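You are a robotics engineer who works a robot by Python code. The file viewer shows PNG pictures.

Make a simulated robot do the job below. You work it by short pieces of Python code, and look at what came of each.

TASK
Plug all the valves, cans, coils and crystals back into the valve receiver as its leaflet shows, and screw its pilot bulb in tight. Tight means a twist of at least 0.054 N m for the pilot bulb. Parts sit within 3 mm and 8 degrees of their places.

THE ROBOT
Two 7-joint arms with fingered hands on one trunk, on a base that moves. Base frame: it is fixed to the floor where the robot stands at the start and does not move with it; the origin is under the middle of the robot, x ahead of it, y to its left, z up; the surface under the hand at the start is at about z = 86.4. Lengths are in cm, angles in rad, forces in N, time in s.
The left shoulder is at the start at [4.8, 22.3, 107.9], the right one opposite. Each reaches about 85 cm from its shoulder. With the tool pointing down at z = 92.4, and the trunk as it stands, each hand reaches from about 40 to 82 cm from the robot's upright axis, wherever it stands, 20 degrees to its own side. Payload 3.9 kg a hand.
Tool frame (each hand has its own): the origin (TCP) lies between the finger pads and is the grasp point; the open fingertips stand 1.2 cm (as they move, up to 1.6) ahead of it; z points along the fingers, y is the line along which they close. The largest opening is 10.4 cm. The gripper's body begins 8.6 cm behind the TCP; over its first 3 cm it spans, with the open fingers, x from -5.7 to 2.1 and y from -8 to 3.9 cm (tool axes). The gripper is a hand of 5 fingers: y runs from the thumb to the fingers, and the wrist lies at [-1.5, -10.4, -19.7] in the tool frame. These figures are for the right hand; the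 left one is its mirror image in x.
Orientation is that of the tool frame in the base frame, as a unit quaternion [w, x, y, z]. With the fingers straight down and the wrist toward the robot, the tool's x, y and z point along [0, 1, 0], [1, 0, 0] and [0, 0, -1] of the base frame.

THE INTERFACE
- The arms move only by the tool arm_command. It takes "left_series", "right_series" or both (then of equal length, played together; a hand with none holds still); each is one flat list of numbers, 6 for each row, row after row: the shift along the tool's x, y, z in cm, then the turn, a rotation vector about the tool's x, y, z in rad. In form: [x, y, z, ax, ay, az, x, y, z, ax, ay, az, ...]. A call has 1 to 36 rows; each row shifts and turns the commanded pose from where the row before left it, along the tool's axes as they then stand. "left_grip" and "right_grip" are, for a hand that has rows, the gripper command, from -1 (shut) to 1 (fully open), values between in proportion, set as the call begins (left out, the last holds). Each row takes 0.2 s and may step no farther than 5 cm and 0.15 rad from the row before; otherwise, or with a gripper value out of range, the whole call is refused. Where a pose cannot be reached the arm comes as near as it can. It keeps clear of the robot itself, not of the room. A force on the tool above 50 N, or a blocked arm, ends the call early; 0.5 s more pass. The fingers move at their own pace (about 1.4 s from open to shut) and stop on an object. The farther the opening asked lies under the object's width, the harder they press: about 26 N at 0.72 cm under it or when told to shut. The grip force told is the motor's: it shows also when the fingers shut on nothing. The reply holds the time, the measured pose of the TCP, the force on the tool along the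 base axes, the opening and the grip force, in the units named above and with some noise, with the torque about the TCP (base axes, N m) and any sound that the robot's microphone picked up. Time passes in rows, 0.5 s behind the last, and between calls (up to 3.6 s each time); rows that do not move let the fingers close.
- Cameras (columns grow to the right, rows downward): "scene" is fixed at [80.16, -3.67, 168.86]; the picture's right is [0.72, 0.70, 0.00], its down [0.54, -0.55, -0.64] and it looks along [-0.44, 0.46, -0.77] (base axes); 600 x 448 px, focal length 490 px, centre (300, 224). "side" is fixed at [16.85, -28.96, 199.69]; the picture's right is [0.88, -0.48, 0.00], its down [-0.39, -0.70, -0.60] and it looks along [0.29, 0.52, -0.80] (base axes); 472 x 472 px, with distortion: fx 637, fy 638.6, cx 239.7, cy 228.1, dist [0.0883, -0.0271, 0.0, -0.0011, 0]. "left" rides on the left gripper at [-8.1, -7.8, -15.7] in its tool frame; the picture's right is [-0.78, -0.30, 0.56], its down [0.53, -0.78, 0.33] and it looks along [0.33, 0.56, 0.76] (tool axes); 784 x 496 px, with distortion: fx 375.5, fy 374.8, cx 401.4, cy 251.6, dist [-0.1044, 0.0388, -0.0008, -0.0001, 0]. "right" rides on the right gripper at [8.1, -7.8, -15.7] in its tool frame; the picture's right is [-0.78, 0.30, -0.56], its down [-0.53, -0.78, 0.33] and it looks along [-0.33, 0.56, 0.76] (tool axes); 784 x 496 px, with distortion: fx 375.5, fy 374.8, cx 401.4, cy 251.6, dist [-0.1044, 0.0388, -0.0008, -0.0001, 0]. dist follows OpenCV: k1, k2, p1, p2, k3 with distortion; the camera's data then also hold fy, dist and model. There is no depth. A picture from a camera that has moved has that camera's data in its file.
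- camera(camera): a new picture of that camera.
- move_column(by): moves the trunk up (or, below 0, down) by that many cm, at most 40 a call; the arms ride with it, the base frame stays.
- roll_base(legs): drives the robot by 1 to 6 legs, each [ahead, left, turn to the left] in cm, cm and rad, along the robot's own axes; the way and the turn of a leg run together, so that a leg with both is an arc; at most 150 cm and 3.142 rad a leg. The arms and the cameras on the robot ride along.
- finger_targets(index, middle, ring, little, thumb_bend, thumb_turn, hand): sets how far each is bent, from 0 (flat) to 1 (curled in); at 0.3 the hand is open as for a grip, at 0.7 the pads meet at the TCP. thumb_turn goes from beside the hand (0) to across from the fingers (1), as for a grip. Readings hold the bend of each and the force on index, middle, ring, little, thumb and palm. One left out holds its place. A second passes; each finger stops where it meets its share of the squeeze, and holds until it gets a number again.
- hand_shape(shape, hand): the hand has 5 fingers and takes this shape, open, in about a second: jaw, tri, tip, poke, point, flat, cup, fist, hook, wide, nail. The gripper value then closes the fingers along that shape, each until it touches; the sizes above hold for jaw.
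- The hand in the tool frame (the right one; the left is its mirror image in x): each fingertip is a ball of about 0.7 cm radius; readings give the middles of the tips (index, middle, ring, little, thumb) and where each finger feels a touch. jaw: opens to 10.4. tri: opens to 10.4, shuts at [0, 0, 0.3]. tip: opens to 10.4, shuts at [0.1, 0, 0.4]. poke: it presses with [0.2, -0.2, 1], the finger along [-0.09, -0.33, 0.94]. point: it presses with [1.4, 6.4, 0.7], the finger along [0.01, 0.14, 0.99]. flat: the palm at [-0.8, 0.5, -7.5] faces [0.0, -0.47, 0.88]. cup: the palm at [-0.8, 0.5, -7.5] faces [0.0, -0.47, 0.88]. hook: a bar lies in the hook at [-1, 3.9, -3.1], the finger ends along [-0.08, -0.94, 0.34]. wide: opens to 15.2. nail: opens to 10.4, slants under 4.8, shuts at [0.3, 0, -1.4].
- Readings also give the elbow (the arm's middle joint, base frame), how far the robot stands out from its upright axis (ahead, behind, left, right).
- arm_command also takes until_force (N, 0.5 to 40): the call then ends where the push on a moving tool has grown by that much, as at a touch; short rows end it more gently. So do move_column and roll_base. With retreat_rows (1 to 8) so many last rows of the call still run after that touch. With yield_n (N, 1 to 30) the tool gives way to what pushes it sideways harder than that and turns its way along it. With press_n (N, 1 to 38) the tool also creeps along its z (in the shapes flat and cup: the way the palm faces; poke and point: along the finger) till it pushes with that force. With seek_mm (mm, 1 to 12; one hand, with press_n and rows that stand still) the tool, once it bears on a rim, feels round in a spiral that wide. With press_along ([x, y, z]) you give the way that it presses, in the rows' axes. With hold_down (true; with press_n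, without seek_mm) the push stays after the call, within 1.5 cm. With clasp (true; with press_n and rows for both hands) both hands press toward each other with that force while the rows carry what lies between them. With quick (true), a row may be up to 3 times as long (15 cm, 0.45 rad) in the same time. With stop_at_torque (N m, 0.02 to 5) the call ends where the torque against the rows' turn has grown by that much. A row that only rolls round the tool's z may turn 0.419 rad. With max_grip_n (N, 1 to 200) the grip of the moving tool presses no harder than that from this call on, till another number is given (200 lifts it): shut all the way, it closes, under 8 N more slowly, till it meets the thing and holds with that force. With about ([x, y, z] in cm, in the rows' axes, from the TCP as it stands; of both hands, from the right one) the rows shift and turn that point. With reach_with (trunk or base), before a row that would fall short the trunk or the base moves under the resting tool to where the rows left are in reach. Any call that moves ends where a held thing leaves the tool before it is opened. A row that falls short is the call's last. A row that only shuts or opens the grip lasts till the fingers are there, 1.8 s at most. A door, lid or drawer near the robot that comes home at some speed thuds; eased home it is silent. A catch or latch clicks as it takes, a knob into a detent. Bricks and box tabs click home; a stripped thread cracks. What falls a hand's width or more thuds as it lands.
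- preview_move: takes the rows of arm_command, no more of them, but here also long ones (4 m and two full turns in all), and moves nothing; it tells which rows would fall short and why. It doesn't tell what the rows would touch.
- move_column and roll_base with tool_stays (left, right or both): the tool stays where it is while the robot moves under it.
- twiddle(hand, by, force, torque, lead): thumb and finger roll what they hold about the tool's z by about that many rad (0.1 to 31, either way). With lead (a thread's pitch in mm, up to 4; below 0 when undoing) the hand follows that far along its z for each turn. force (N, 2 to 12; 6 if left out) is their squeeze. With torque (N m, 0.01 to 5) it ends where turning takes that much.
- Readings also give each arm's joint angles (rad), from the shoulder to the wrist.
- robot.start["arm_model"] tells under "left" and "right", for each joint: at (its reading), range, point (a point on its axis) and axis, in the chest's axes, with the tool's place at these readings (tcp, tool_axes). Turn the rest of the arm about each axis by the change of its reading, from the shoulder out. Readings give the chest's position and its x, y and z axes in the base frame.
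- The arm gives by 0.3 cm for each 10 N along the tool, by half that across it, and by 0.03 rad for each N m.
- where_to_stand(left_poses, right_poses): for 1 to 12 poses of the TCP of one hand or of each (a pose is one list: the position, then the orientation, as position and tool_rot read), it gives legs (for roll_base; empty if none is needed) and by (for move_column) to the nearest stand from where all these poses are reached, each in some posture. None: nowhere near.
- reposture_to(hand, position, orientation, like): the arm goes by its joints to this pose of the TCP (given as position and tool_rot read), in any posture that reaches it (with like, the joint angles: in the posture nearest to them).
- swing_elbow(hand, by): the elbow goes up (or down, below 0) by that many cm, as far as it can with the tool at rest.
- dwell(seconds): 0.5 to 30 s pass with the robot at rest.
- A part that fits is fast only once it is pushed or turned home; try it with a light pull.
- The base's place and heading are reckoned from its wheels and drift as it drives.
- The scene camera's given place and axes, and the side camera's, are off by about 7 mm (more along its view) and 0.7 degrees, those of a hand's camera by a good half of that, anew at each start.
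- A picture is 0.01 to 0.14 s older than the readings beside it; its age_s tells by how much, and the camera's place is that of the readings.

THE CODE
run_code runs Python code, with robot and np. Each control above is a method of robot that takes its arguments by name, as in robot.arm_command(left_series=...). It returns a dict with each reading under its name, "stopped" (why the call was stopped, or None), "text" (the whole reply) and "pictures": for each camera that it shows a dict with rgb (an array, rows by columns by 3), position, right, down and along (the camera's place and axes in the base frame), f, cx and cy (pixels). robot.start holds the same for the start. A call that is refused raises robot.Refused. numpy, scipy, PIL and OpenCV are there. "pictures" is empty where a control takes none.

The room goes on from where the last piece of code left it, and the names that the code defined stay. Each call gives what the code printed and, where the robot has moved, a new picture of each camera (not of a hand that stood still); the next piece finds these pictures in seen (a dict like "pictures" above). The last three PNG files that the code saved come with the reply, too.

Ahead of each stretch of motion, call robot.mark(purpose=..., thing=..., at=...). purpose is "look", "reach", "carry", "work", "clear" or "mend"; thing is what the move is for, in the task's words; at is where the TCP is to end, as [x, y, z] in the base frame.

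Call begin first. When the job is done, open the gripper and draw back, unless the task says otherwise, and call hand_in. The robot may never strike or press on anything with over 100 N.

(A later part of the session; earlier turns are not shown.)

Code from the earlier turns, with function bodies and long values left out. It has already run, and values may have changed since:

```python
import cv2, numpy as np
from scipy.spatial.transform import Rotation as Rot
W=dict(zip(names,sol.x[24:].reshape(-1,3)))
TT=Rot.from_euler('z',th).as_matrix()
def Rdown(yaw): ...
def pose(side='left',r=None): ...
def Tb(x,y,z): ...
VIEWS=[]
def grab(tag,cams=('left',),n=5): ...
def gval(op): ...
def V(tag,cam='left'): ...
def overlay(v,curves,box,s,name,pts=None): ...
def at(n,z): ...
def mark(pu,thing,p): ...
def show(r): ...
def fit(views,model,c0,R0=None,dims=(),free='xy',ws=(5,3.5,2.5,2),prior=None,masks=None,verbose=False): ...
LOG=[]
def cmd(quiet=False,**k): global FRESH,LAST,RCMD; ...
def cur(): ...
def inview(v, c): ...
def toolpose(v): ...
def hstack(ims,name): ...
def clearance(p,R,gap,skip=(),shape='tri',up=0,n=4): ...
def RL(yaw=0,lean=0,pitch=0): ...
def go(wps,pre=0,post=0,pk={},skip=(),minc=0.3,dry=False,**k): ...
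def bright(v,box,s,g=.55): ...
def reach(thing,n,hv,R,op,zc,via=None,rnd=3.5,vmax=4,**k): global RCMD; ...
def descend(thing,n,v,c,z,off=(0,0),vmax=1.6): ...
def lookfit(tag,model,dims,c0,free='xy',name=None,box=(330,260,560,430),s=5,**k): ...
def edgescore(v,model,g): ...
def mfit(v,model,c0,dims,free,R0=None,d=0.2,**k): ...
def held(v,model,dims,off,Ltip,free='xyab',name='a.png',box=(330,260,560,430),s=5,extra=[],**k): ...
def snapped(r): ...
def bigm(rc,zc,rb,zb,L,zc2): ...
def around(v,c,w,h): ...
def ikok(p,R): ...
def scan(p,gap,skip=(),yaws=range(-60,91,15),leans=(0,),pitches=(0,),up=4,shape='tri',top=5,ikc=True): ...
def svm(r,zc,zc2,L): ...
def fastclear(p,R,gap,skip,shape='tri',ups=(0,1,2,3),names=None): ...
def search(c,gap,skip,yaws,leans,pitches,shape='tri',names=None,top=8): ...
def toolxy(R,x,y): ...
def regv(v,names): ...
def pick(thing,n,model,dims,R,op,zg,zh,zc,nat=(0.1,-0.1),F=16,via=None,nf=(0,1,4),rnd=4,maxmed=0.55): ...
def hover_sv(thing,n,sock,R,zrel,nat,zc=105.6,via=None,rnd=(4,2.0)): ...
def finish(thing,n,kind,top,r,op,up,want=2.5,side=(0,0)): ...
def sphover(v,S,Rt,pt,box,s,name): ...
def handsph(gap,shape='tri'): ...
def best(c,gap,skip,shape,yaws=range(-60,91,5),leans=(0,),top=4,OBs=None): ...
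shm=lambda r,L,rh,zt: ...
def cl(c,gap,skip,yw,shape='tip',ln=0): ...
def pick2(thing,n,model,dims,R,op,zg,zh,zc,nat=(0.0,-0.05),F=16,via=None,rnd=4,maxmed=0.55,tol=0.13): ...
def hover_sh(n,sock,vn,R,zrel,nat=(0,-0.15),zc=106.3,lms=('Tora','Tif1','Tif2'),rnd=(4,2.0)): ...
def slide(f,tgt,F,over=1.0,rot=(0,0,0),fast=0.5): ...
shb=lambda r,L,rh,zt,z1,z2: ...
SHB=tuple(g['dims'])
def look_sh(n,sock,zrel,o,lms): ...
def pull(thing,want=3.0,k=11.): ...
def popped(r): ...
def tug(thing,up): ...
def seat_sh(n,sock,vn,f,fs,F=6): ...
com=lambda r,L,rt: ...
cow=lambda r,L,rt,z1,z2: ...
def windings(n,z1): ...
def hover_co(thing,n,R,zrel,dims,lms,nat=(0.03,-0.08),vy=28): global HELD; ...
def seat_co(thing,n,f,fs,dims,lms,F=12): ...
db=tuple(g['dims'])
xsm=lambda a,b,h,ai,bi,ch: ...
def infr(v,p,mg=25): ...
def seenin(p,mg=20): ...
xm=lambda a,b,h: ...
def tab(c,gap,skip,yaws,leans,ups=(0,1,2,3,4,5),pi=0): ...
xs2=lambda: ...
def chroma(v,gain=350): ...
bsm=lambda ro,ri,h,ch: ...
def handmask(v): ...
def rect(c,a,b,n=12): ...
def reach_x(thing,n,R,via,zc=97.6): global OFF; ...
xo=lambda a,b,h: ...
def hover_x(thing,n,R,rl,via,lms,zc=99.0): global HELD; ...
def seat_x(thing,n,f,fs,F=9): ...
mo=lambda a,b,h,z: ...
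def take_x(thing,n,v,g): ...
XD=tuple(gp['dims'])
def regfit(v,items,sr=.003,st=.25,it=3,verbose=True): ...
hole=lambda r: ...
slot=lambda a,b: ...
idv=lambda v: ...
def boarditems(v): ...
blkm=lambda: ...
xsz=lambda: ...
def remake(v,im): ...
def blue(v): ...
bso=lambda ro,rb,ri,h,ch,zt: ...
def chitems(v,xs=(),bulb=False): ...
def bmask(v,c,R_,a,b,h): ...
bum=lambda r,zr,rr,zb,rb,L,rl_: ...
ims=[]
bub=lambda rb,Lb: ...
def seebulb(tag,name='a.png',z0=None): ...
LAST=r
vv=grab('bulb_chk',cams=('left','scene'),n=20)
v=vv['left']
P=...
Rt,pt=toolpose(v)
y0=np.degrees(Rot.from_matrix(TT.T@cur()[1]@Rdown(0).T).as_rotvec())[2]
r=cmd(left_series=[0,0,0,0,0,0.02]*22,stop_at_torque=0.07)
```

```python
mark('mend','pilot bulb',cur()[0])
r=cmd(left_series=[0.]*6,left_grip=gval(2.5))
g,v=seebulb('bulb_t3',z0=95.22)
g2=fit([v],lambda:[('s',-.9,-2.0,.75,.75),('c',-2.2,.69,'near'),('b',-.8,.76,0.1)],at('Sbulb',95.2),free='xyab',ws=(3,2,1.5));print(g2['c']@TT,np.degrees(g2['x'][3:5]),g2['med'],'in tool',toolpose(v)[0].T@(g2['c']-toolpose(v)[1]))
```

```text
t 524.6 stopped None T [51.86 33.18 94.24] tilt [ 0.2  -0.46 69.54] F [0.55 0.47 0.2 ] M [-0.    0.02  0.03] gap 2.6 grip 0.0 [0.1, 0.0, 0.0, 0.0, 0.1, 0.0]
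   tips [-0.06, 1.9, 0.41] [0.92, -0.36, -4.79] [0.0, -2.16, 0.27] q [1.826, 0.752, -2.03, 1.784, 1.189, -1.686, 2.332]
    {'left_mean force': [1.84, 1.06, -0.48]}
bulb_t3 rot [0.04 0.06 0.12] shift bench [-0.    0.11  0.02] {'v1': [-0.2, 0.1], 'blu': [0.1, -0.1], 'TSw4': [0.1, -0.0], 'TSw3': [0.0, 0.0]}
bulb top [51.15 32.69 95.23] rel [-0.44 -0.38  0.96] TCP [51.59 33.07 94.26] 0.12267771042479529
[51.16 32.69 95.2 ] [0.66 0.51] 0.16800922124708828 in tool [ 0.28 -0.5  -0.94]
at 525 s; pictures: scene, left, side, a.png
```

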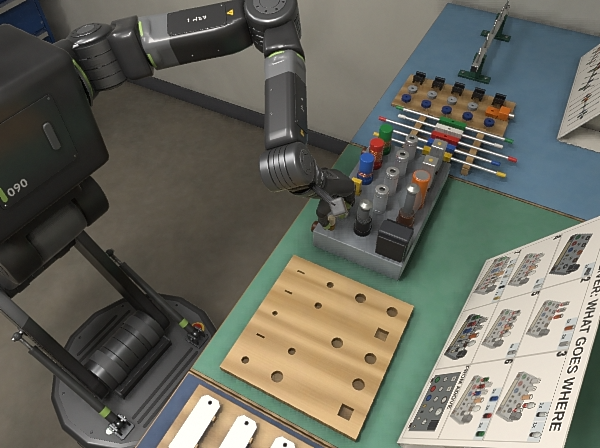

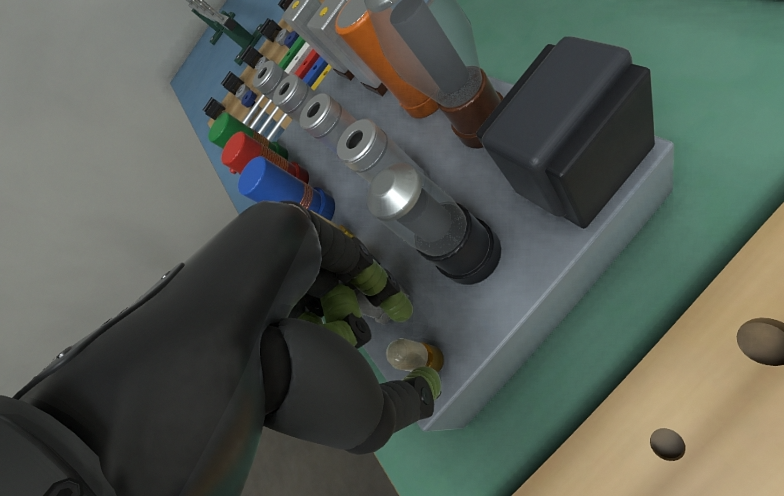

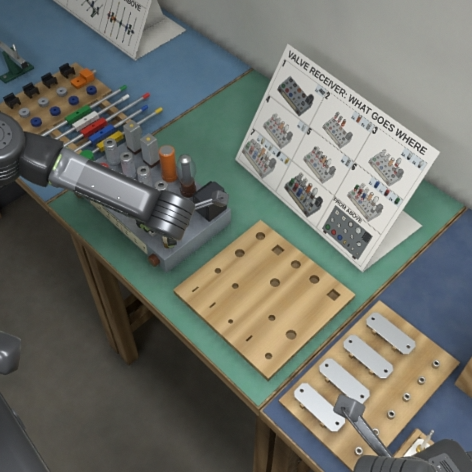

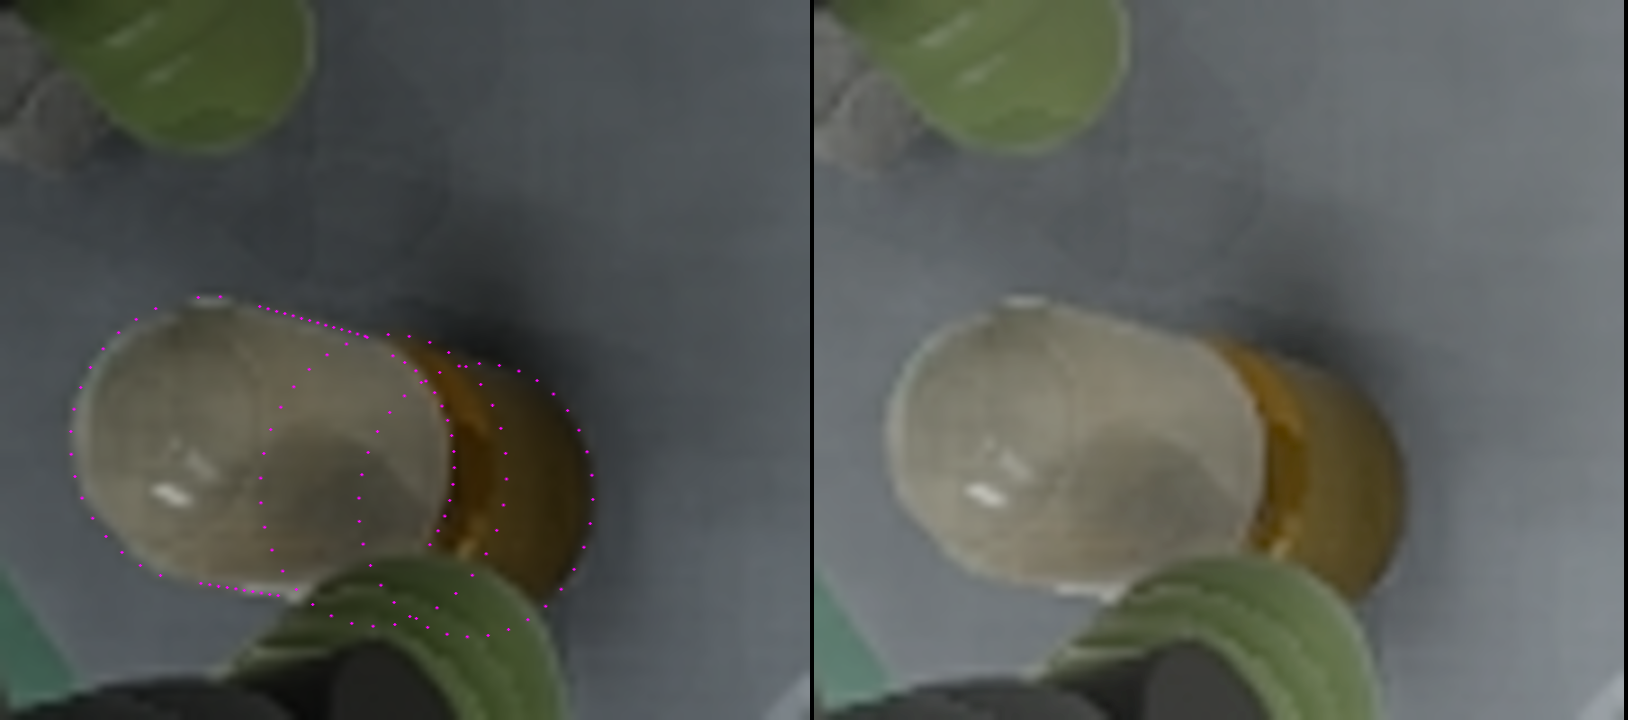

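```python
R=RL(55);p0,_=cur();tg=at('Sbulb',94.3)+Tb(0.03,0.05,0);mark('mend','pilot bulb',tg);RCMD=pose()[1]
go([(p0+inview(v,tg),R)],pk=dict(vmax=1.2,wmax=0.08),skip=('Sbulb',),minc=0.1)
g,v=seebulb('bulb_t4',z0=95.22)
g2=fit([v],lambda:[('s',-.9,-2.0,.75,.75),('c',-2.2,.69,'near'),('b',-.8,.76,0.1)],at('Sbulb',95.22),free='xy',ws=(3,2,1.5));print(g2['c']@TT,g2['med'],'in tool',toolpose(v)[0].T@(g2['c']-toolpose(v)[1]))
```

```text
clearance [(-0.31, 'Sbulb', 'held', 3), (0.11, 'chassis', 'held', 3), (0.22, 'xw', 'index', 0), (0.63, 'blk', 'index', 3)]
Traceback (most recent call last):
  File "code165", line 2, in <module>
    go([(p0+inview(v,tg),R)],pk=dict(vmax=1.2,wmax=0.08),skip=('Sbulb',),minc=0.1)
    ~~^^^^^^^^^^^^^^^^^^^^^^^^^^^^^^^^^^^^^^^^^^^^^^^^^^^^^^^^^^^^^^^^^^^^^^^^^^^^
  File "code49", line 31, in go
    if pc and pc[0][0]<minc: raise RuntimeError('too close')
                             ^^^^^^^^^^^^^^^^^^^^^^^^^^^^^^^
RuntimeError: too close
at 525 s; pictures: scene, side
```

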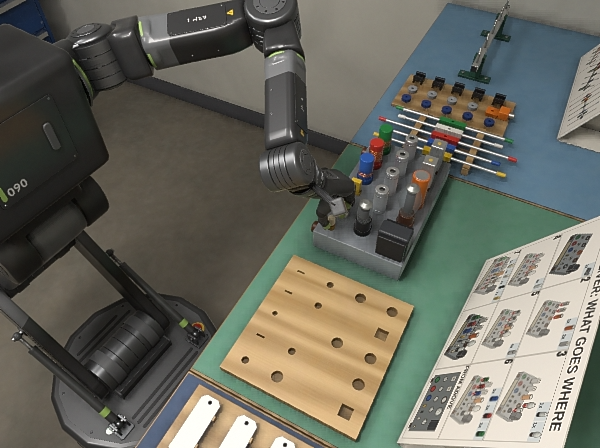

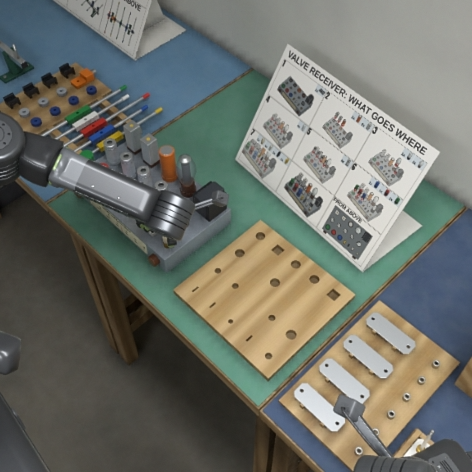

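```python
HELD=None
R=RL(55);p0,_=cur();tg=at('Sbulb',94.3)+Tb(0.03,0.05,0);mark('mend','pilot bulb',tg);RCMD=pose()[1]
go([(p0+inview(v,tg),R)],pk=dict(vmax=1.2,wmax=0.08),skip=('Sbulb',),minc=0.1)
g,v=seebulb('bulb_t4',z0=95.22)
```

```text
clearance [(0.22, 'xw', 'index', 0), (0.63, 'blk', 'index', 3), (1.61, 'chassis', 'thumb', 0), (3.21, 'xb', 'ring', 1)]
t 525.7 stopped None T [50.84 32.4  94.14] tilt [ 0.12  0.24 54.34] F [ 0.15 -2.02  0.  ] M [0.02 0.03 0.  ] gap 2.55 grip 0.0 [0.0, 0.0, 0.1, 0.0, 0.0, 0.0]
   tips [-0.06, 1.9, 0.41] [0.92, -0.36, -4.79] [0.01, -1.96, 0.39] q [1.843, 0.829, -2.042, 1.913, 1.08, -1.587, 2.157]
   rows 4 err [-0.47 -0.41 -0.11]
bulb_t4 rot [ 0.01 -0.05  0.1 ] shift bench [-0.15  0.13 -0.03] {'v1': [0.1, 0.3], 'blu': [-0.3, -0.0], 'big': [0.0, -0.1], 'TSw4': [0.2, -0.0], 'TSw3': [-0.1, -0.1]}
bulb top [51.15 32.69 95.22] rel [0.48 0.28 1.03] TCP [50.67 32.4  94.19] 0.1224762536593188
at 526 s; pictures: scene, left, side, a.png
```

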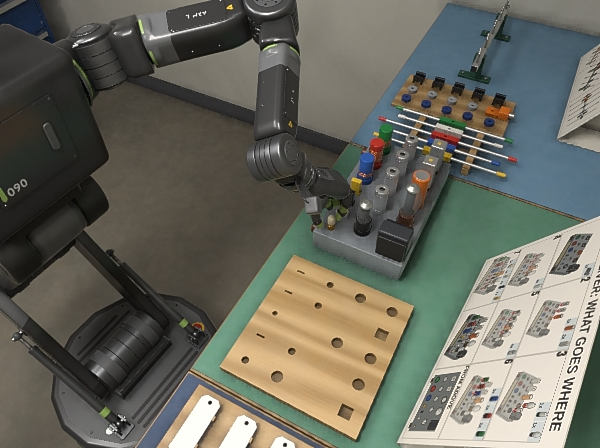

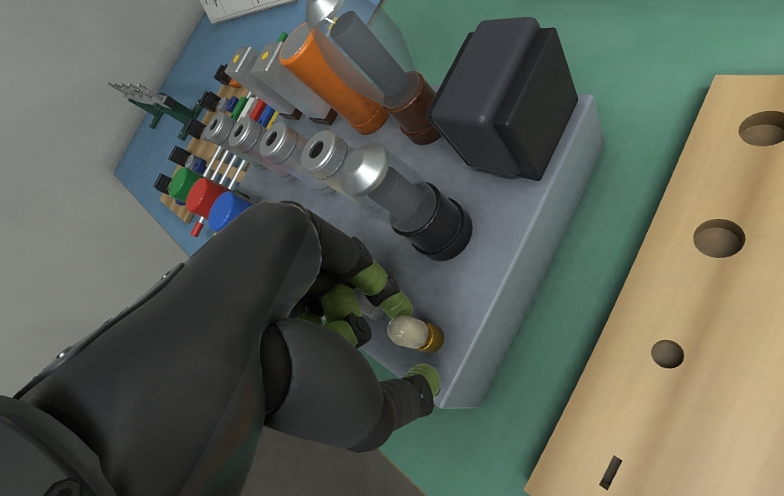

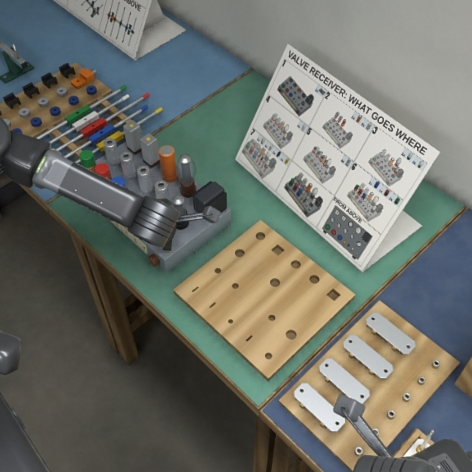

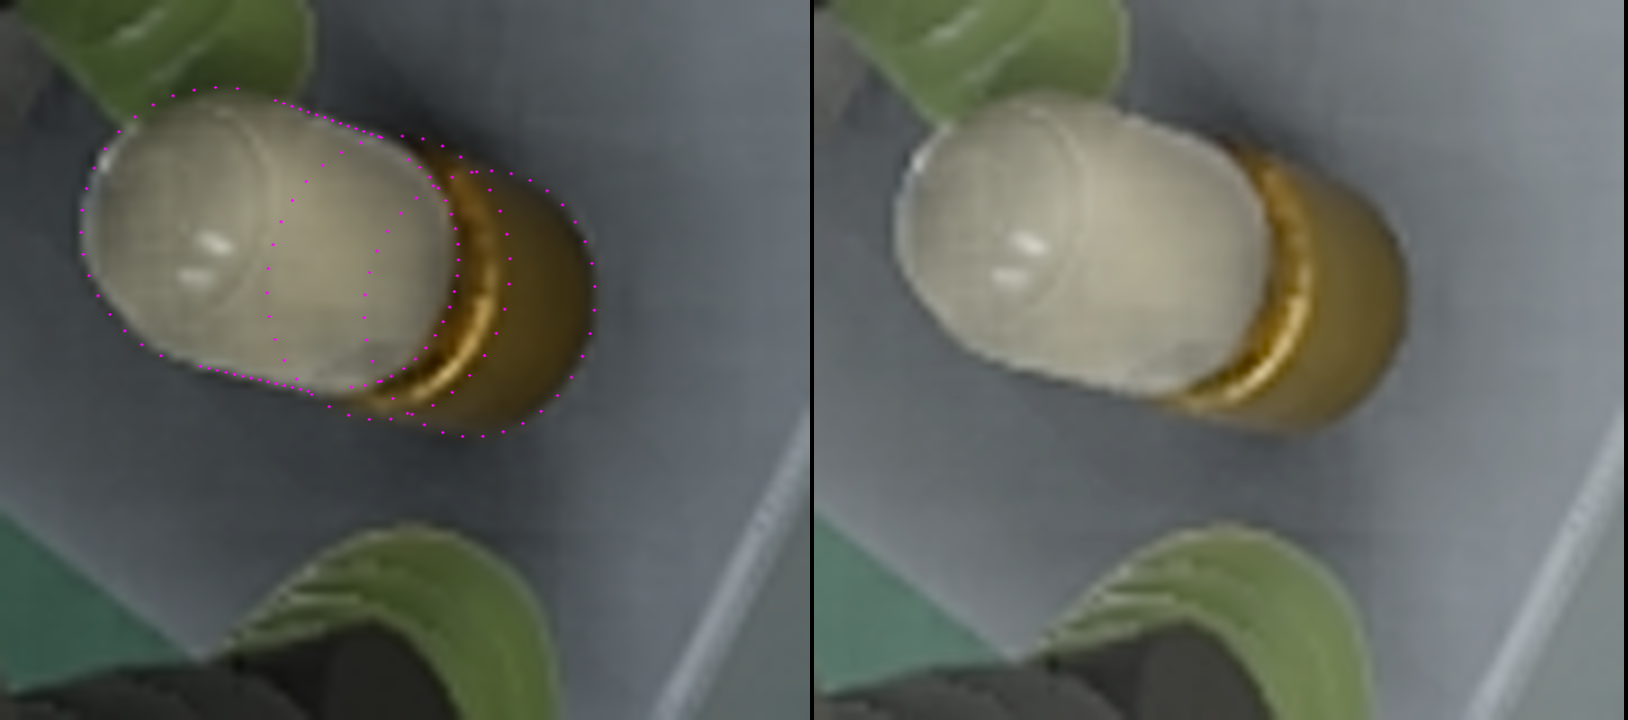

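```python
import inspect
print(LAST['text'])
print(cur()[0]@TT, pose()[0]@TT)
```

```text
clock: 525.7
left_position: [39.86, 45.23, 94.14]
left_tool_rot: [-0.002, 0.17, 0.986, -0.001]
left_wrist_force: [0.7, -1.9, 0.0]
left_moment: [0.01, 0.03, 0.0]
left_finger_gap: 2.55
left_grasp_force: 0.0
left_shape: tip
left_bend: [0.6, 0.93, 0.95, 0.96, 0.6, 1.0]
left_finger forces: [0.0, 0.0, 0.1, 0.0, 0.0, 0.0]
left_fingertips: [[-0.06, 1.9, 0.41], [0.92, -0.36, -4.79], [2.5, -0.69, -5.6], [3.57, -0.81, -6.23], [0.01, -1.96, 0.39]]
left_joint angles: [1.843, 0.829, -2.042, 1.913, 1.08, -1.587, 2.157]
left_elbow: [14.4, 56.1, 123.66]
right_position: [49.06, -19.25, 111.99]
right_tool_rot: [-0.001, 0.708, 0.707, 0.002]
right_wrist_force: [0.7, 0.0, -1.1]
right_moment: [0.01, -0.01, 0.0]
right_finger_gap: 10.34
right_grasp_force: 0.1
right_shape: jaw
right_bend: [0.3, 0.3, 0.3, 0.3, 0.3, 0.97]
right_finger forces: [0.0, 0.0, 0.1, 0.0, 0.0, 0.0]
right_fingertips: [[0.62, 5.89, 0.28], [-1.12, 5.9, 0.39], [-2.9, 5.91, -0.06], [-4.32, 5.7, -1.94], [0.0, -5.94, 0.19]]
right_joint angles: [1.95, 1.306, -1.527, 2.035, -1.829, 1.475, -2.227]
right_elbow: [20.8, -43.15, 121.92]
left joints allow a turn about the tool's z of: [4.538, -1.222]
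trunk travel left (down, up): [-30.3, 8.8]
robot x, y, heading: [-1.31, 7.08, 0.188]
stands out: [51.8, 36.5, 52.8, 60.2]
chest position: [-3.29, 6.3, 118.88]
chest axes: [[0.9807, 0.193, -0.0303], [-0.1931, 0.9812, 0.0005], [0.0299, 0.0053, 0.9995]]
[50.83 32.33 94.17] [50.84 32.4  94.14]
at 526 s; pictures: none, as the robot has not moved
```

```python
R=RL(55);p0,_=cur();tg=at('Sbulb',94.3)+Tb(0.02,0.02,0);mark('mend','pilot bulb',tg)
go([(p0+inview(v,tg),R)],pk=dict(vmax=1.2,wmax=0.08),skip=('Sbulb',),minc=0.05,post=2)
g,v=seebulb('bulb_t5',z0=95.22)
```

```text
clearance [(0.68, 'blk', 'index', 0), (0.94, 'xw', 'index', 0), (1.58, 'chassis', 'thumb', 0), (3.27, 'Sbulb', 'middle', 0)]
t 526.4 stopped None T [51.4  32.62 94.2 ] tilt [ 0.12  0.24 54.45] F [-0.92 -0.67  0.3 ] M [-0.01  0.01  0.02] gap 2.55 grip 0.0 [0.0, 0.1, 0.0, 0.0, 0.1, 0.0]
   tips [-0.06, 1.9, 0.41] [0.92, -0.36, -4.79] [0.01, -1.96, 0.39] q [1.843, 0.829, -2.04, 1.894, 1.08, -1.58, 2.142]
    {'left_mean force': [0.14, -0.3, -0.02]}
   rows 3 err [-0.   -0.01 -0.06]
bulb_t5 rot [0.03 0.01 0.03] shift bench [-0.07  0.07  0.05] {'v1': [0.1, 0.2], 'blu': [-0.3, -0.0], 'big': [0.1, -0.1], 'TSw4': [0.2, 0.0], 'TSw3': [-0.1, -0.1]}
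bulb top [51.14 32.69 95.22] rel [-0.05 -0.01  0.92] TCP [51.19 32.7  94.3 ] 0.22633972540075736
at 526 s; pictures: scene, left, side, a.png
```

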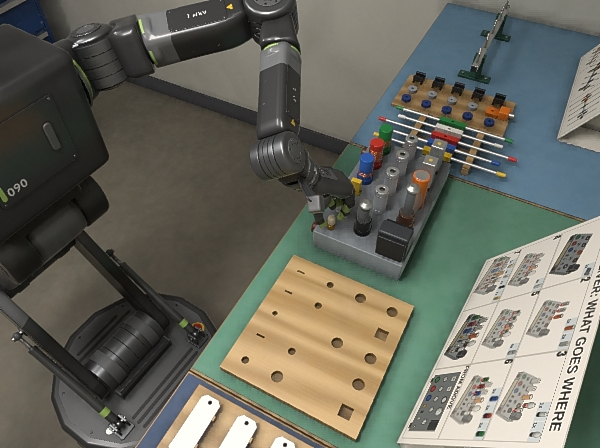

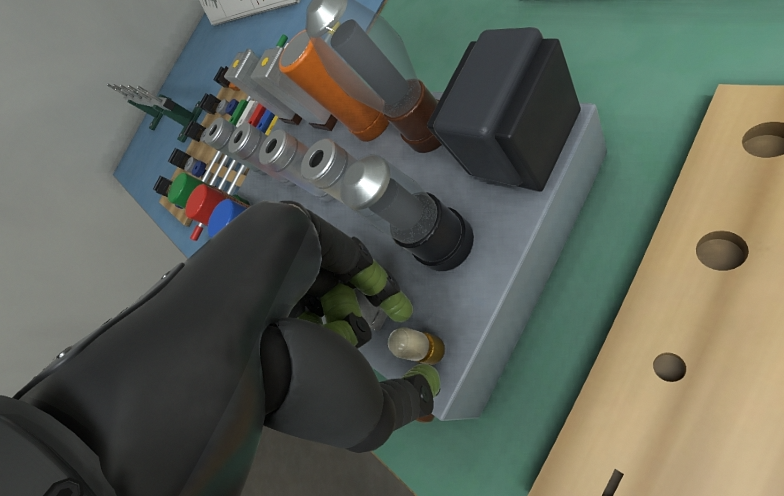

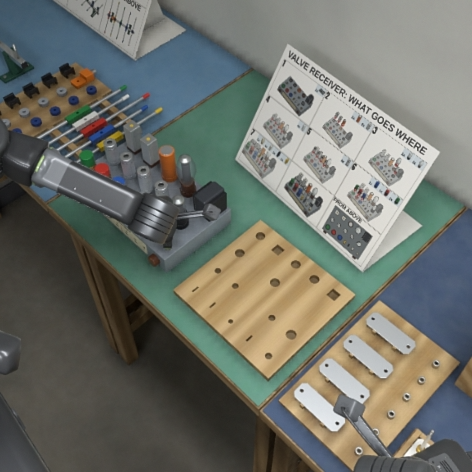

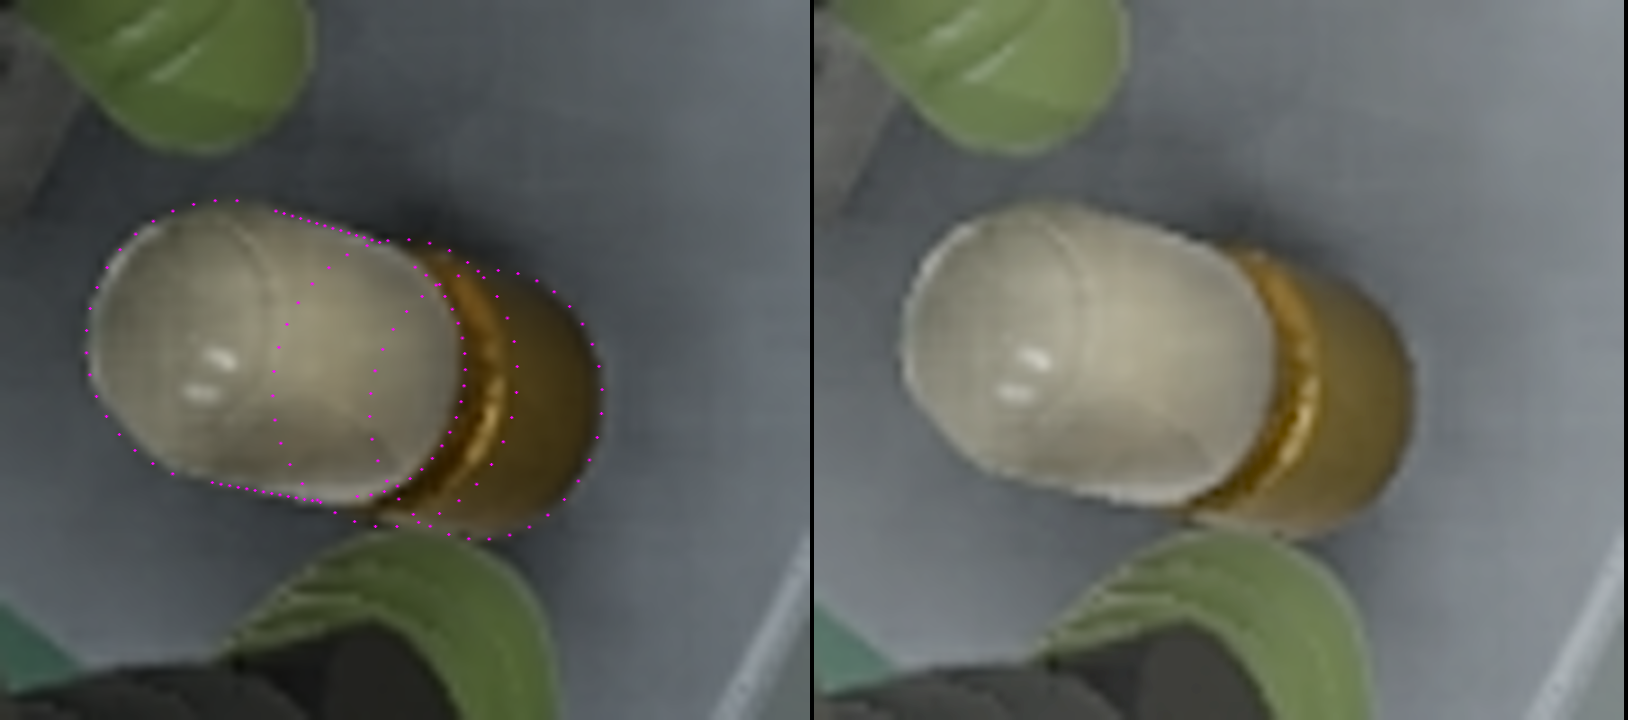

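```python
mark('mend','pilot bulb',at('Sbulb',94.3))
r=robot.twiddle(hand='left',by=6,force=7,torque=0.07,lead=1.0);LAST=r;show(r)
print(r['text'].split('right_position')[0]); print([l for l in r['text'].split('\n') if not l.startswith(('left_','right_'))])
RCMD=pose()[1]
g,v=seebulb('bulb_t6',z0=95.22)
```

```text
t 555.3 stopped None T [51.4  32.67 94.18] tilt [ 0.12  0.24 54.45] F [-0.92  0.06 -0.5 ] M [-0.04  0.02 -0.02] gap 1.88 grip 0.1 [0.0, 0.0, 0.0, 0.0, 0.0, 0.0]
   tips [-0.1, 1.5, 0.41] [0.82, -0.24, -5.11] [0.01, -1.79, 0.28] q [1.843, 0.831, -2.04, 1.894, 1.079, -1.58, 2.14]
    ['fingers rolled: 5.969', 'strokes: 13']
    {'left_mean force': [0.18, 0.87, 0.04], 'fingers rolled': 5.969, 'strokes': 13}
clock: 555.3
left_position: [40.32, 45.64, 94.18]
left_tool_rot: [-0.002, 0.169, 0.986, -0.001]
left_wrist_force: [-0.9, -0.2, -0.5]
left_mean force: [0.18, 0.87, 0.04]
left_moment: [-0.04, 0.01, -0.02]
left_finger_gap: 1.88
left_grasp_force: 0.1
left_shape: tip
left_bend: [0.63, 0.96, 0.97, 0.99, 0.61, 1.0]
left_finger forces: [0.0, 0.0, 0.0, 0.0, 0.0, 0.0]
left_fingertips: [[-0.1, 1.5, 0.41], [0.82, -0.24, -5.11], [2.47, -0.6, -5.93], [3.66, -0.71, -6.53], [0.01, -1.79, 0.28]]
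left_joint angles: [1.843, 0.831, -2.04, 1.894, 1.079, -1.58, 2.14]
left_elbow: [14.4, 56.1, 123.66]

['clock: 555.3', 'trunk travel left (down, up): [-30.3, 8.8]', 'robot x, y, heading: [-1.31, 7.08, 0.188]', 'stands out: [52.2, 36.5, 52.9, 60.2]', 'chest position: [-3.28, 6.3, 118.88]', 'chest axes: [[0.9807, 0.193, -0.0304], [-0.1931, 0.9812, 0.0005], [0.0299, 0.0054, 0.9995]]', 'fingers rolled: 5.969', 'strokes: 13']
bulb_t6 rot [0.03 0.01 0.04] shift bench [-0.07  0.07  0.05] {'v1': [0.1, 0.2], 'blu': [-0.3, -0.1], 'big': [0.1, -0.1], 'TSw4': [0.2, -0.0], 'TSw3': [-0.1, -0.0]}
bulb top [51.15 32.69 95.23] rel [-0.04 -0.06  0.95] TCP [51.19 32.74 94.28] 0.23176620962617192
at 555 s; pictures: scene, left, side, a.png
```

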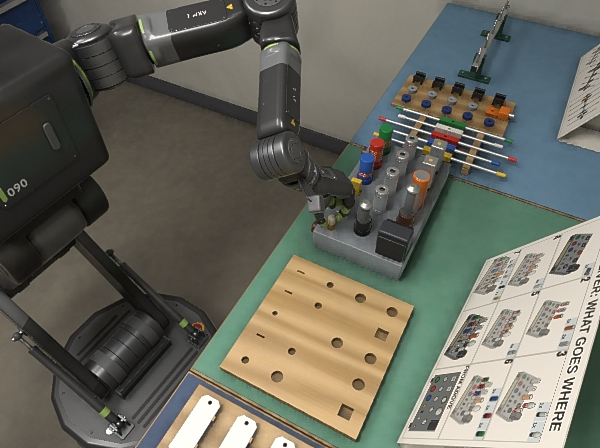

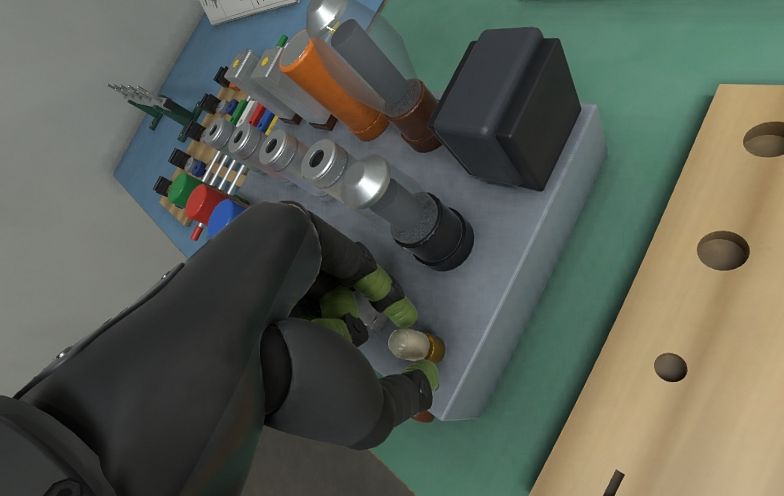

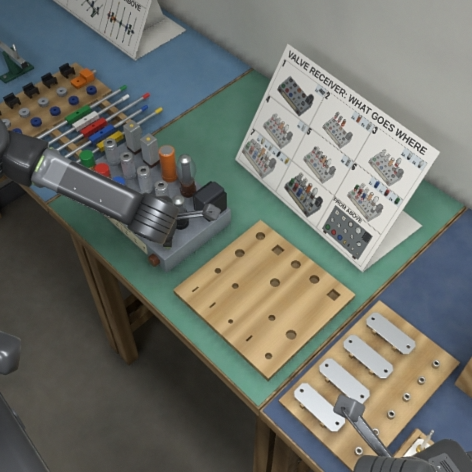

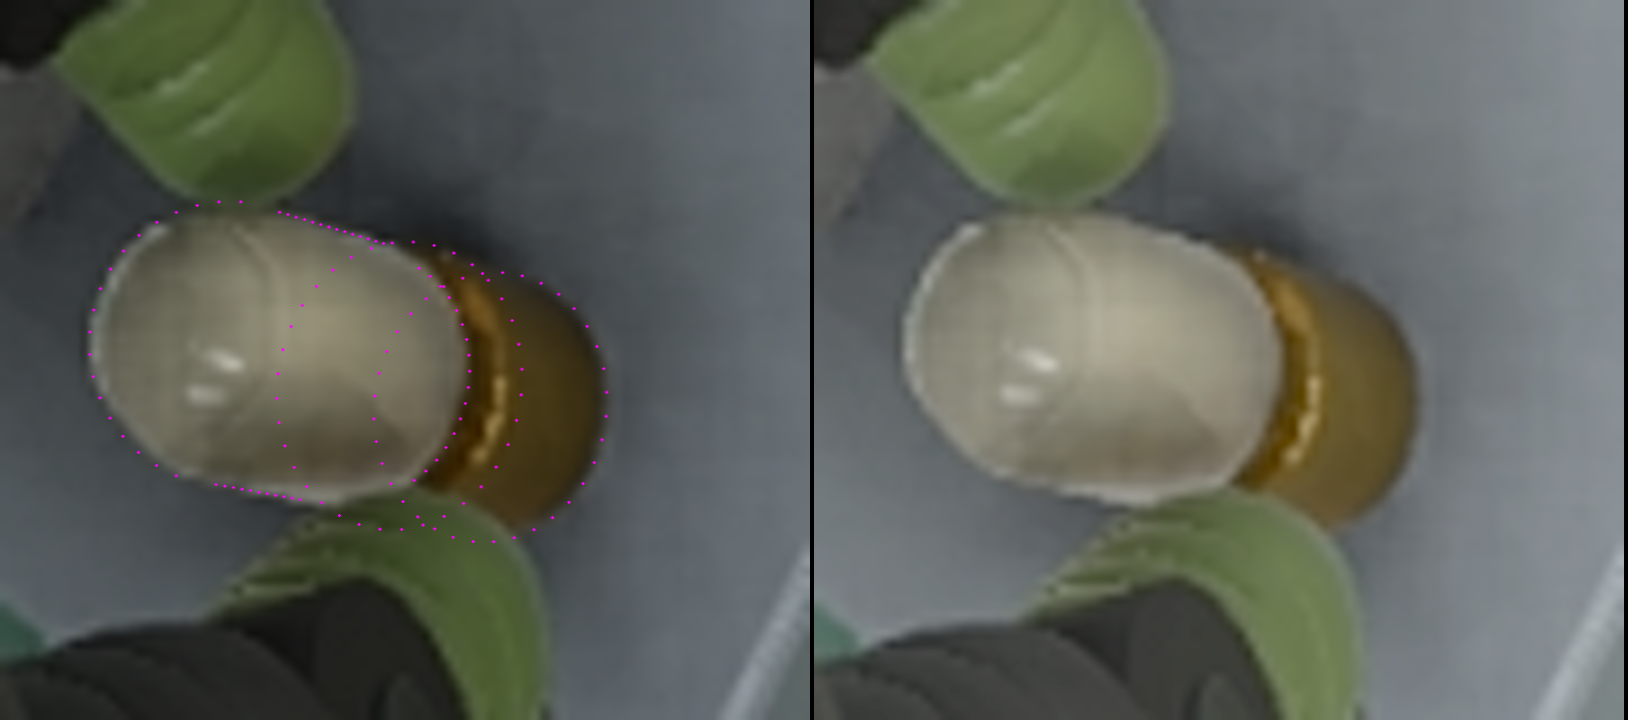

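```python
for k,r_ in LOG[-12:]:
    rows=np.array(k.get('left_series',[])).reshape(-1,6)
    print({a:b for a,b in k.items() if a!='left_series'},len(rows),np.round(rows.sum(0),2))
    print('   ',r_['clock'],r_['stopped'],np.round(np.array(r_['left_position'])@TT,2),r_['left_wrist_force'],r_.get('left_mean force'),r_['left_moment'],r_['left_finger_gap'],r_['left_grasp_force'],r_['left_finger forces'],r_['left_fingertips'][0],r_['left_fingertips'][4],[ (a,b) for a,b in r_.items() if 'sound' in a or 'heard' in a])
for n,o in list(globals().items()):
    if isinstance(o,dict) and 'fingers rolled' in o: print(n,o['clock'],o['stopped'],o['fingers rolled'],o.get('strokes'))
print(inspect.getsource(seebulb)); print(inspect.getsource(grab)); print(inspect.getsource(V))
```

```text
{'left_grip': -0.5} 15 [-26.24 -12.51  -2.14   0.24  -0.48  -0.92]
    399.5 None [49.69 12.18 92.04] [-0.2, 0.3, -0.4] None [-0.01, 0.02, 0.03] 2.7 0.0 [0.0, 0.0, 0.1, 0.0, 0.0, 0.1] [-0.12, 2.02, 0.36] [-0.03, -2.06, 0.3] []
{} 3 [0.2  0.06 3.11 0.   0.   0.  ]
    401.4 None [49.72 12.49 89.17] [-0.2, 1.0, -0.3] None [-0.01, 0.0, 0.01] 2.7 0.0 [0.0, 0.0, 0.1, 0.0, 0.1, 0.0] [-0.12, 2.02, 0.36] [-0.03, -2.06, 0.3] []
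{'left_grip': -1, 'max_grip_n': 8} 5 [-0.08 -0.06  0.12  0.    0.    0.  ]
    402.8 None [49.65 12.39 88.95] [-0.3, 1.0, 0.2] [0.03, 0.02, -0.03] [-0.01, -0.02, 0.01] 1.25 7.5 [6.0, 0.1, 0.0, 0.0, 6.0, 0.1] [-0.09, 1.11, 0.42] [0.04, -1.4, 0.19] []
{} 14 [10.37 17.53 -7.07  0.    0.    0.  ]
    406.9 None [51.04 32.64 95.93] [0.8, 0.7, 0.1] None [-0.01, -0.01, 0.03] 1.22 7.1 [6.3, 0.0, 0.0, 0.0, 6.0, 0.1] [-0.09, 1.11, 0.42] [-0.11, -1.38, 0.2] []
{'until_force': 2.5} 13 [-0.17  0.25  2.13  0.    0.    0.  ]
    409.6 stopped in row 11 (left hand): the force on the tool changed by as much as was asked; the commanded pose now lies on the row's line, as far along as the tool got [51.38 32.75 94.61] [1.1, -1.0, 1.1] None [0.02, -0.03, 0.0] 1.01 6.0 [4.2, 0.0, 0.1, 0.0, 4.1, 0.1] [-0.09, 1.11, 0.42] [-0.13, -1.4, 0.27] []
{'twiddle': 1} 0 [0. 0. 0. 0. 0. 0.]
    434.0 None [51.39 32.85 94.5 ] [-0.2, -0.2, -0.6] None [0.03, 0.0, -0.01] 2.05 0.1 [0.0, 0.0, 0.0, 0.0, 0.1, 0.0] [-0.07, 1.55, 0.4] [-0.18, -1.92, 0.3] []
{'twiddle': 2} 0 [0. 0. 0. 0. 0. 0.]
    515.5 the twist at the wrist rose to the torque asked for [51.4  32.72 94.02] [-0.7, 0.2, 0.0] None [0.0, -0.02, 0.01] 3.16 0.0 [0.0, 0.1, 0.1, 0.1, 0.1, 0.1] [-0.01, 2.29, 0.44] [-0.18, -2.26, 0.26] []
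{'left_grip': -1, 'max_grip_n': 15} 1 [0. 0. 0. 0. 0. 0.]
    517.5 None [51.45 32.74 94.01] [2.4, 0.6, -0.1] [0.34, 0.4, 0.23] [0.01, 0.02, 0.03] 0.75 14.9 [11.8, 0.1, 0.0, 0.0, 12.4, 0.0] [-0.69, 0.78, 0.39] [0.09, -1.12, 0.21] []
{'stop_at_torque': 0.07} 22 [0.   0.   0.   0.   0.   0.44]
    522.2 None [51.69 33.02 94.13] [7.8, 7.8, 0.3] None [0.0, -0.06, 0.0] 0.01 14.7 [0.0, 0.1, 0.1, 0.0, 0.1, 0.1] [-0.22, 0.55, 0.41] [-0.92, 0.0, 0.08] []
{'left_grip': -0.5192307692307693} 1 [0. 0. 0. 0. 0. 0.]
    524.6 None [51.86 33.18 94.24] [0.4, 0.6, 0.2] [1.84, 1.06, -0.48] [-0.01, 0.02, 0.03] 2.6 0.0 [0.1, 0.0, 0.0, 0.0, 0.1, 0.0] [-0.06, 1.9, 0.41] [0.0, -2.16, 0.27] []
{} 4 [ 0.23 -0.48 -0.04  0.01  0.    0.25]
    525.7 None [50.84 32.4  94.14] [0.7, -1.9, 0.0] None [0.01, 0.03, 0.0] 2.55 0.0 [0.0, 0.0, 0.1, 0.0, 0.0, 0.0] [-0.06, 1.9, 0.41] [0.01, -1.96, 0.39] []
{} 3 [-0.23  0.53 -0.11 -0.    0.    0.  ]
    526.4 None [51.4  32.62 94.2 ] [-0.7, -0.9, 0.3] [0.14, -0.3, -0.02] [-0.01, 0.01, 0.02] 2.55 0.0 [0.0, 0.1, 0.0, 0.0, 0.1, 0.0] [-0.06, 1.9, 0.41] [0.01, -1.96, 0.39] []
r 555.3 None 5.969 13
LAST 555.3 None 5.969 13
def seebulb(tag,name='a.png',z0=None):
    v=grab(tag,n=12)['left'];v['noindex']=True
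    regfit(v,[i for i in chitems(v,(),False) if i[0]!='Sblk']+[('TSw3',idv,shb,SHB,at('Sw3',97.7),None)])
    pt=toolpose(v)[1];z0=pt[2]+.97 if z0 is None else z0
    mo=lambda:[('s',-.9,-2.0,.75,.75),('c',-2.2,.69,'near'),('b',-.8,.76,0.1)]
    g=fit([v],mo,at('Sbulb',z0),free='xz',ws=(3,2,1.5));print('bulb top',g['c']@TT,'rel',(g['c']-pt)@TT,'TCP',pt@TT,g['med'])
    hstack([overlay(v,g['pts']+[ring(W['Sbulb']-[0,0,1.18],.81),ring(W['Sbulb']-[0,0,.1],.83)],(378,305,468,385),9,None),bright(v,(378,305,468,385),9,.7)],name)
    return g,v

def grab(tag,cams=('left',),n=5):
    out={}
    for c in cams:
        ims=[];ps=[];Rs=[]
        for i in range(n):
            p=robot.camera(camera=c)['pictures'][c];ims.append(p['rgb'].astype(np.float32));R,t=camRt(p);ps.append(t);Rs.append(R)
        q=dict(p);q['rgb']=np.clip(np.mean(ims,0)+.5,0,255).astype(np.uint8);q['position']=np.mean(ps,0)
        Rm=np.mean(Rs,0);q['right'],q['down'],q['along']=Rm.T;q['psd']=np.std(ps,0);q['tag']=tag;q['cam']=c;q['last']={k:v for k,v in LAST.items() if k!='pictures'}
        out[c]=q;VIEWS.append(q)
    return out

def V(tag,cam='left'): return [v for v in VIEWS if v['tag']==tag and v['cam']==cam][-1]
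at 555 s; pictures: none, as the robot has not moved
```

```python
for k,r_ in LOG:
    if 'twiddle' in k: print(k,[l for l in r_['text'].split('\n') if not l.startswith(('right_',))],'\n')
print([ (v_['tag'],v_['last']['clock']) for v_ in VIEWS if v_['cam']=='left'][-14:])
ims=[]
for t in ('bulb_t1','bulb_t2','bulb_t5','bulb_t6'):
    try: ims.append(bright(V(t),(378,310,458,380),6,.7))
    except Exception as e: print(t,e)
hstack(ims,'a.png')
```

```text
{'twiddle': 1} ['clock: 434.0', 'left_position: [40.27, 45.81, 94.5]', 'left_tool_rot: [-0.002, 0.164, 0.986, 0.002]', 'left_wrist_force: [-0.2, -0.2, -0.6]', 'left_moment: [0.03, 0.0, -0.01]', 'left_finger_gap: 2.05', 'left_grasp_force: 0.1', 'left_shape: tip', 'left_bend: [0.63, 0.94, 0.96, 0.98, 0.61, 1.0]', 'left_finger forces: [0.0, 0.0, 0.0, 0.0, 0.1, 0.0]', 'left_fingertips: [[-0.07, 1.55, 0.4], [0.87, -0.27, -4.82], [2.51, -0.65, -5.73], [3.71, -0.69, -6.44], [-0.18, -1.92, 0.3]]', 'left_joint angles: [1.85, 0.827, -2.035, 1.894, 1.086, -1.599, 2.145]', 'left_elbow: [14.34, 55.99, 123.54]', 'trunk travel left (down, up): [-30.1, 9.0]', 'robot x, y, heading: [-1.31, 7.08, 0.188]', 'stands out: [52.2, 36.7, 52.8, 60.3]', 'chest position: [-3.26, 6.41, 118.64]', 'chest axes: [[0.9807, 0.193, -0.0319], [-0.1931, 0.9812, 0.0005], [0.0314, 0.0057, 0.9995]]', 'fingers rolled: 6.318', 'strokes: 12'] 

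{'twiddle': 2} ['clock: 515.5', 'left_position: [40.31, 45.69, 94.02]', 'left_tool_rot: [-0.002, -0.174, 0.985, 0.002]', 'left_wrist_force: [-0.7, 0.2, 0.0]', 'left_moment: [0.0, -0.02, 0.01]', 'left_finger_gap: 3.16', 'left_grasp_force: 0.0', 'left_shape: tip', 'left_bend: [0.57, 0.93, 0.95, 0.96, 0.58, 1.0]', 'left_finger forces: [0.0, 0.1, 0.1, 0.1, 0.1, 0.1]', 'left_fingertips: [[-0.01, 2.29, 0.44], [0.85, -0.36, -4.67], [2.51, -0.72, -5.58], [3.57, -0.74, -6.24], [-0.18, -2.26, 0.26]]', 'left_joint angles: [1.777, 0.654, -1.977, 1.597, 1.391, -1.84, 2.621]', 'left_elbow: [19.06, 52.34, 122.37]', 'trunk travel left (down, up): [-30.2, 9.0]', 'robot x, y, heading: [-1.31, 7.08, 0.188]', 'stands out: [54.0, 36.6, 48.5, 60.3]', 'chest position: [-3.25, 6.33, 118.76]', 'chest axes: [[0.9807, 0.193, -0.0317], [-0.1931, 0.9812, 0.0007], [0.0313, 0.0054, 0.9995]]', 'fingers rolled: 12.776', 'strokes: 23', 'stopped: the twist at the wrist rose to the torque asked for'] 

Traceback (most recent call last):
  File "code171", line 3, in <module>
    print([ (v_['tag'],v_['last']['clock']) for v_ in VIEWS if v_['cam']=='left'][-14:])
                       ~~^^^^^^^^
KeyError: 'last'
at 555 s; pictures: none, as the robot has not moved
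```

```python
print([ (v_['tag'],v_.get('last',{}).get('clock')) for v_ in VIEWS if v_.get('cam')=='left'][-14:])
ims=[]
for t in ('bulb_t1','bulb_t5','bulb_t6'):
    try: ims.append(bright(V(t),(378,310,458,380),7,.7))
    except Exception as e: print(t,e)
hstack(ims,'a.png')
```

```text
[('xy_tug', 393.8), ('xy_after', 396.1), ('bulb_hover', 399.5), ('bulb_pre', 401.4), ('bulb_held', 402.8), ('bulb_ins', 406.9), ('bulb_low', 409.6), ('bulb_t1', 434.0), ('bulb_t2', 515.5), ('bulb_chk', 515.5), ('bulb_t3', 524.6), ('bulb_t4', 525.7), ('bulb_t5', 526.4), ('bulb_t6', 555.3)]
at 555 s; pictures: a.png
```

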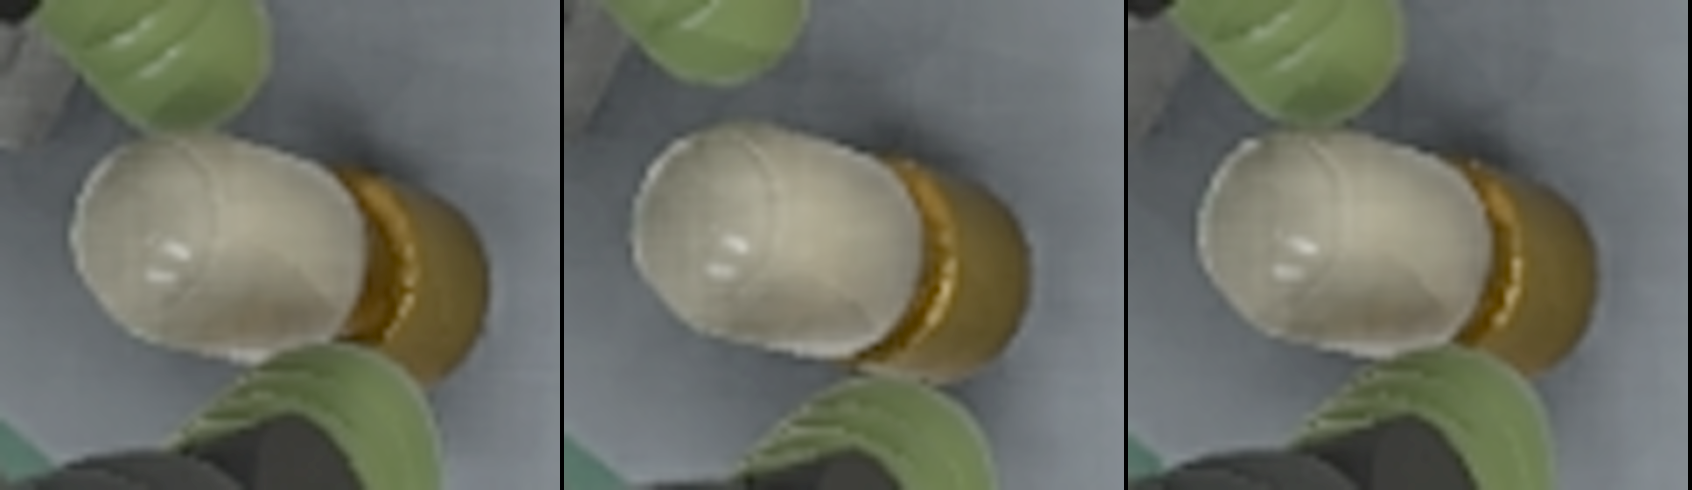

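```python
LOG.append(({'twiddle':3},{a:b for a,b in LAST.items() if a!='pictures'}))
mark('mend','pilot bulb',at('Sbulb',94.2))
r=robot.twiddle(hand='left',by=4,force=12,torque=0.07,lead=2.0);LAST=r;show(r)
LOG.append(({'twiddle':4},{a:b for a,b in r.items() if a!='pictures'}))
print([l for l in r['text'].split('\n') if not l.startswith(('left_','right_'))])
RCMD=pose()[1]
g,v=seebulb('bulb_t7',z0=95.22)
```

```text
t 566.5 stopped None T [51.3 32.8 94.1] tilt [-0.02  0.43 54.32] F [ 0.48  0.59 -0.3 ] M [-0.02  0.01 -0.01] gap 1.55 grip 0.0 [0.1, 0.1, 0.0, 0.0, 0.0, 0.0]
   tips [-0.48, 1.26, 0.48] [0.86, -0.31, -5.25] [0.34, -1.71, 0.34] q [1.84, 0.831, -2.039, 1.894, 1.079, -1.576, 2.138]
    ['fingers rolled: 4.398', 'strokes: 4']
    {'left_mean force': [0.28, 0.28, -0.01], 'fingers rolled': 4.398, 'strokes': 4}
['clock: 566.5', 'trunk travel left (down, up): [-30.3, 8.8]', 'robot x, y, heading: [-1.32, 7.11, 0.19]', 'stands out: [52.3, 36.5, 52.9, 60.2]', 'chest position: [-3.3, 6.34, 118.88]', 'chest axes: [[0.9806, 0.1935, -0.0303], [-0.1936, 0.9811, 0.0004], [0.0298, 0.0055, 0.9995]]', 'fingers rolled: 4.398', 'strokes: 4']
bulb_t7 rot [0.03 0.01 0.14] shift bench [-0.06  0.11  0.01] {'v1': [0.1, 0.3], 'blu': [-0.3, -0.0], 'big': [0.0, -0.1], 'TSw4': [0.2, -0.0], 'TSw3': [-0.0, -0.1]}
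bulb top [51.14 32.69 95.21] rel [-0.   -0.1   1.07] TCP [51.14 32.79 94.15] 0.2680763525140003
at 566 s; pictures: scene, left, side, a.png
```

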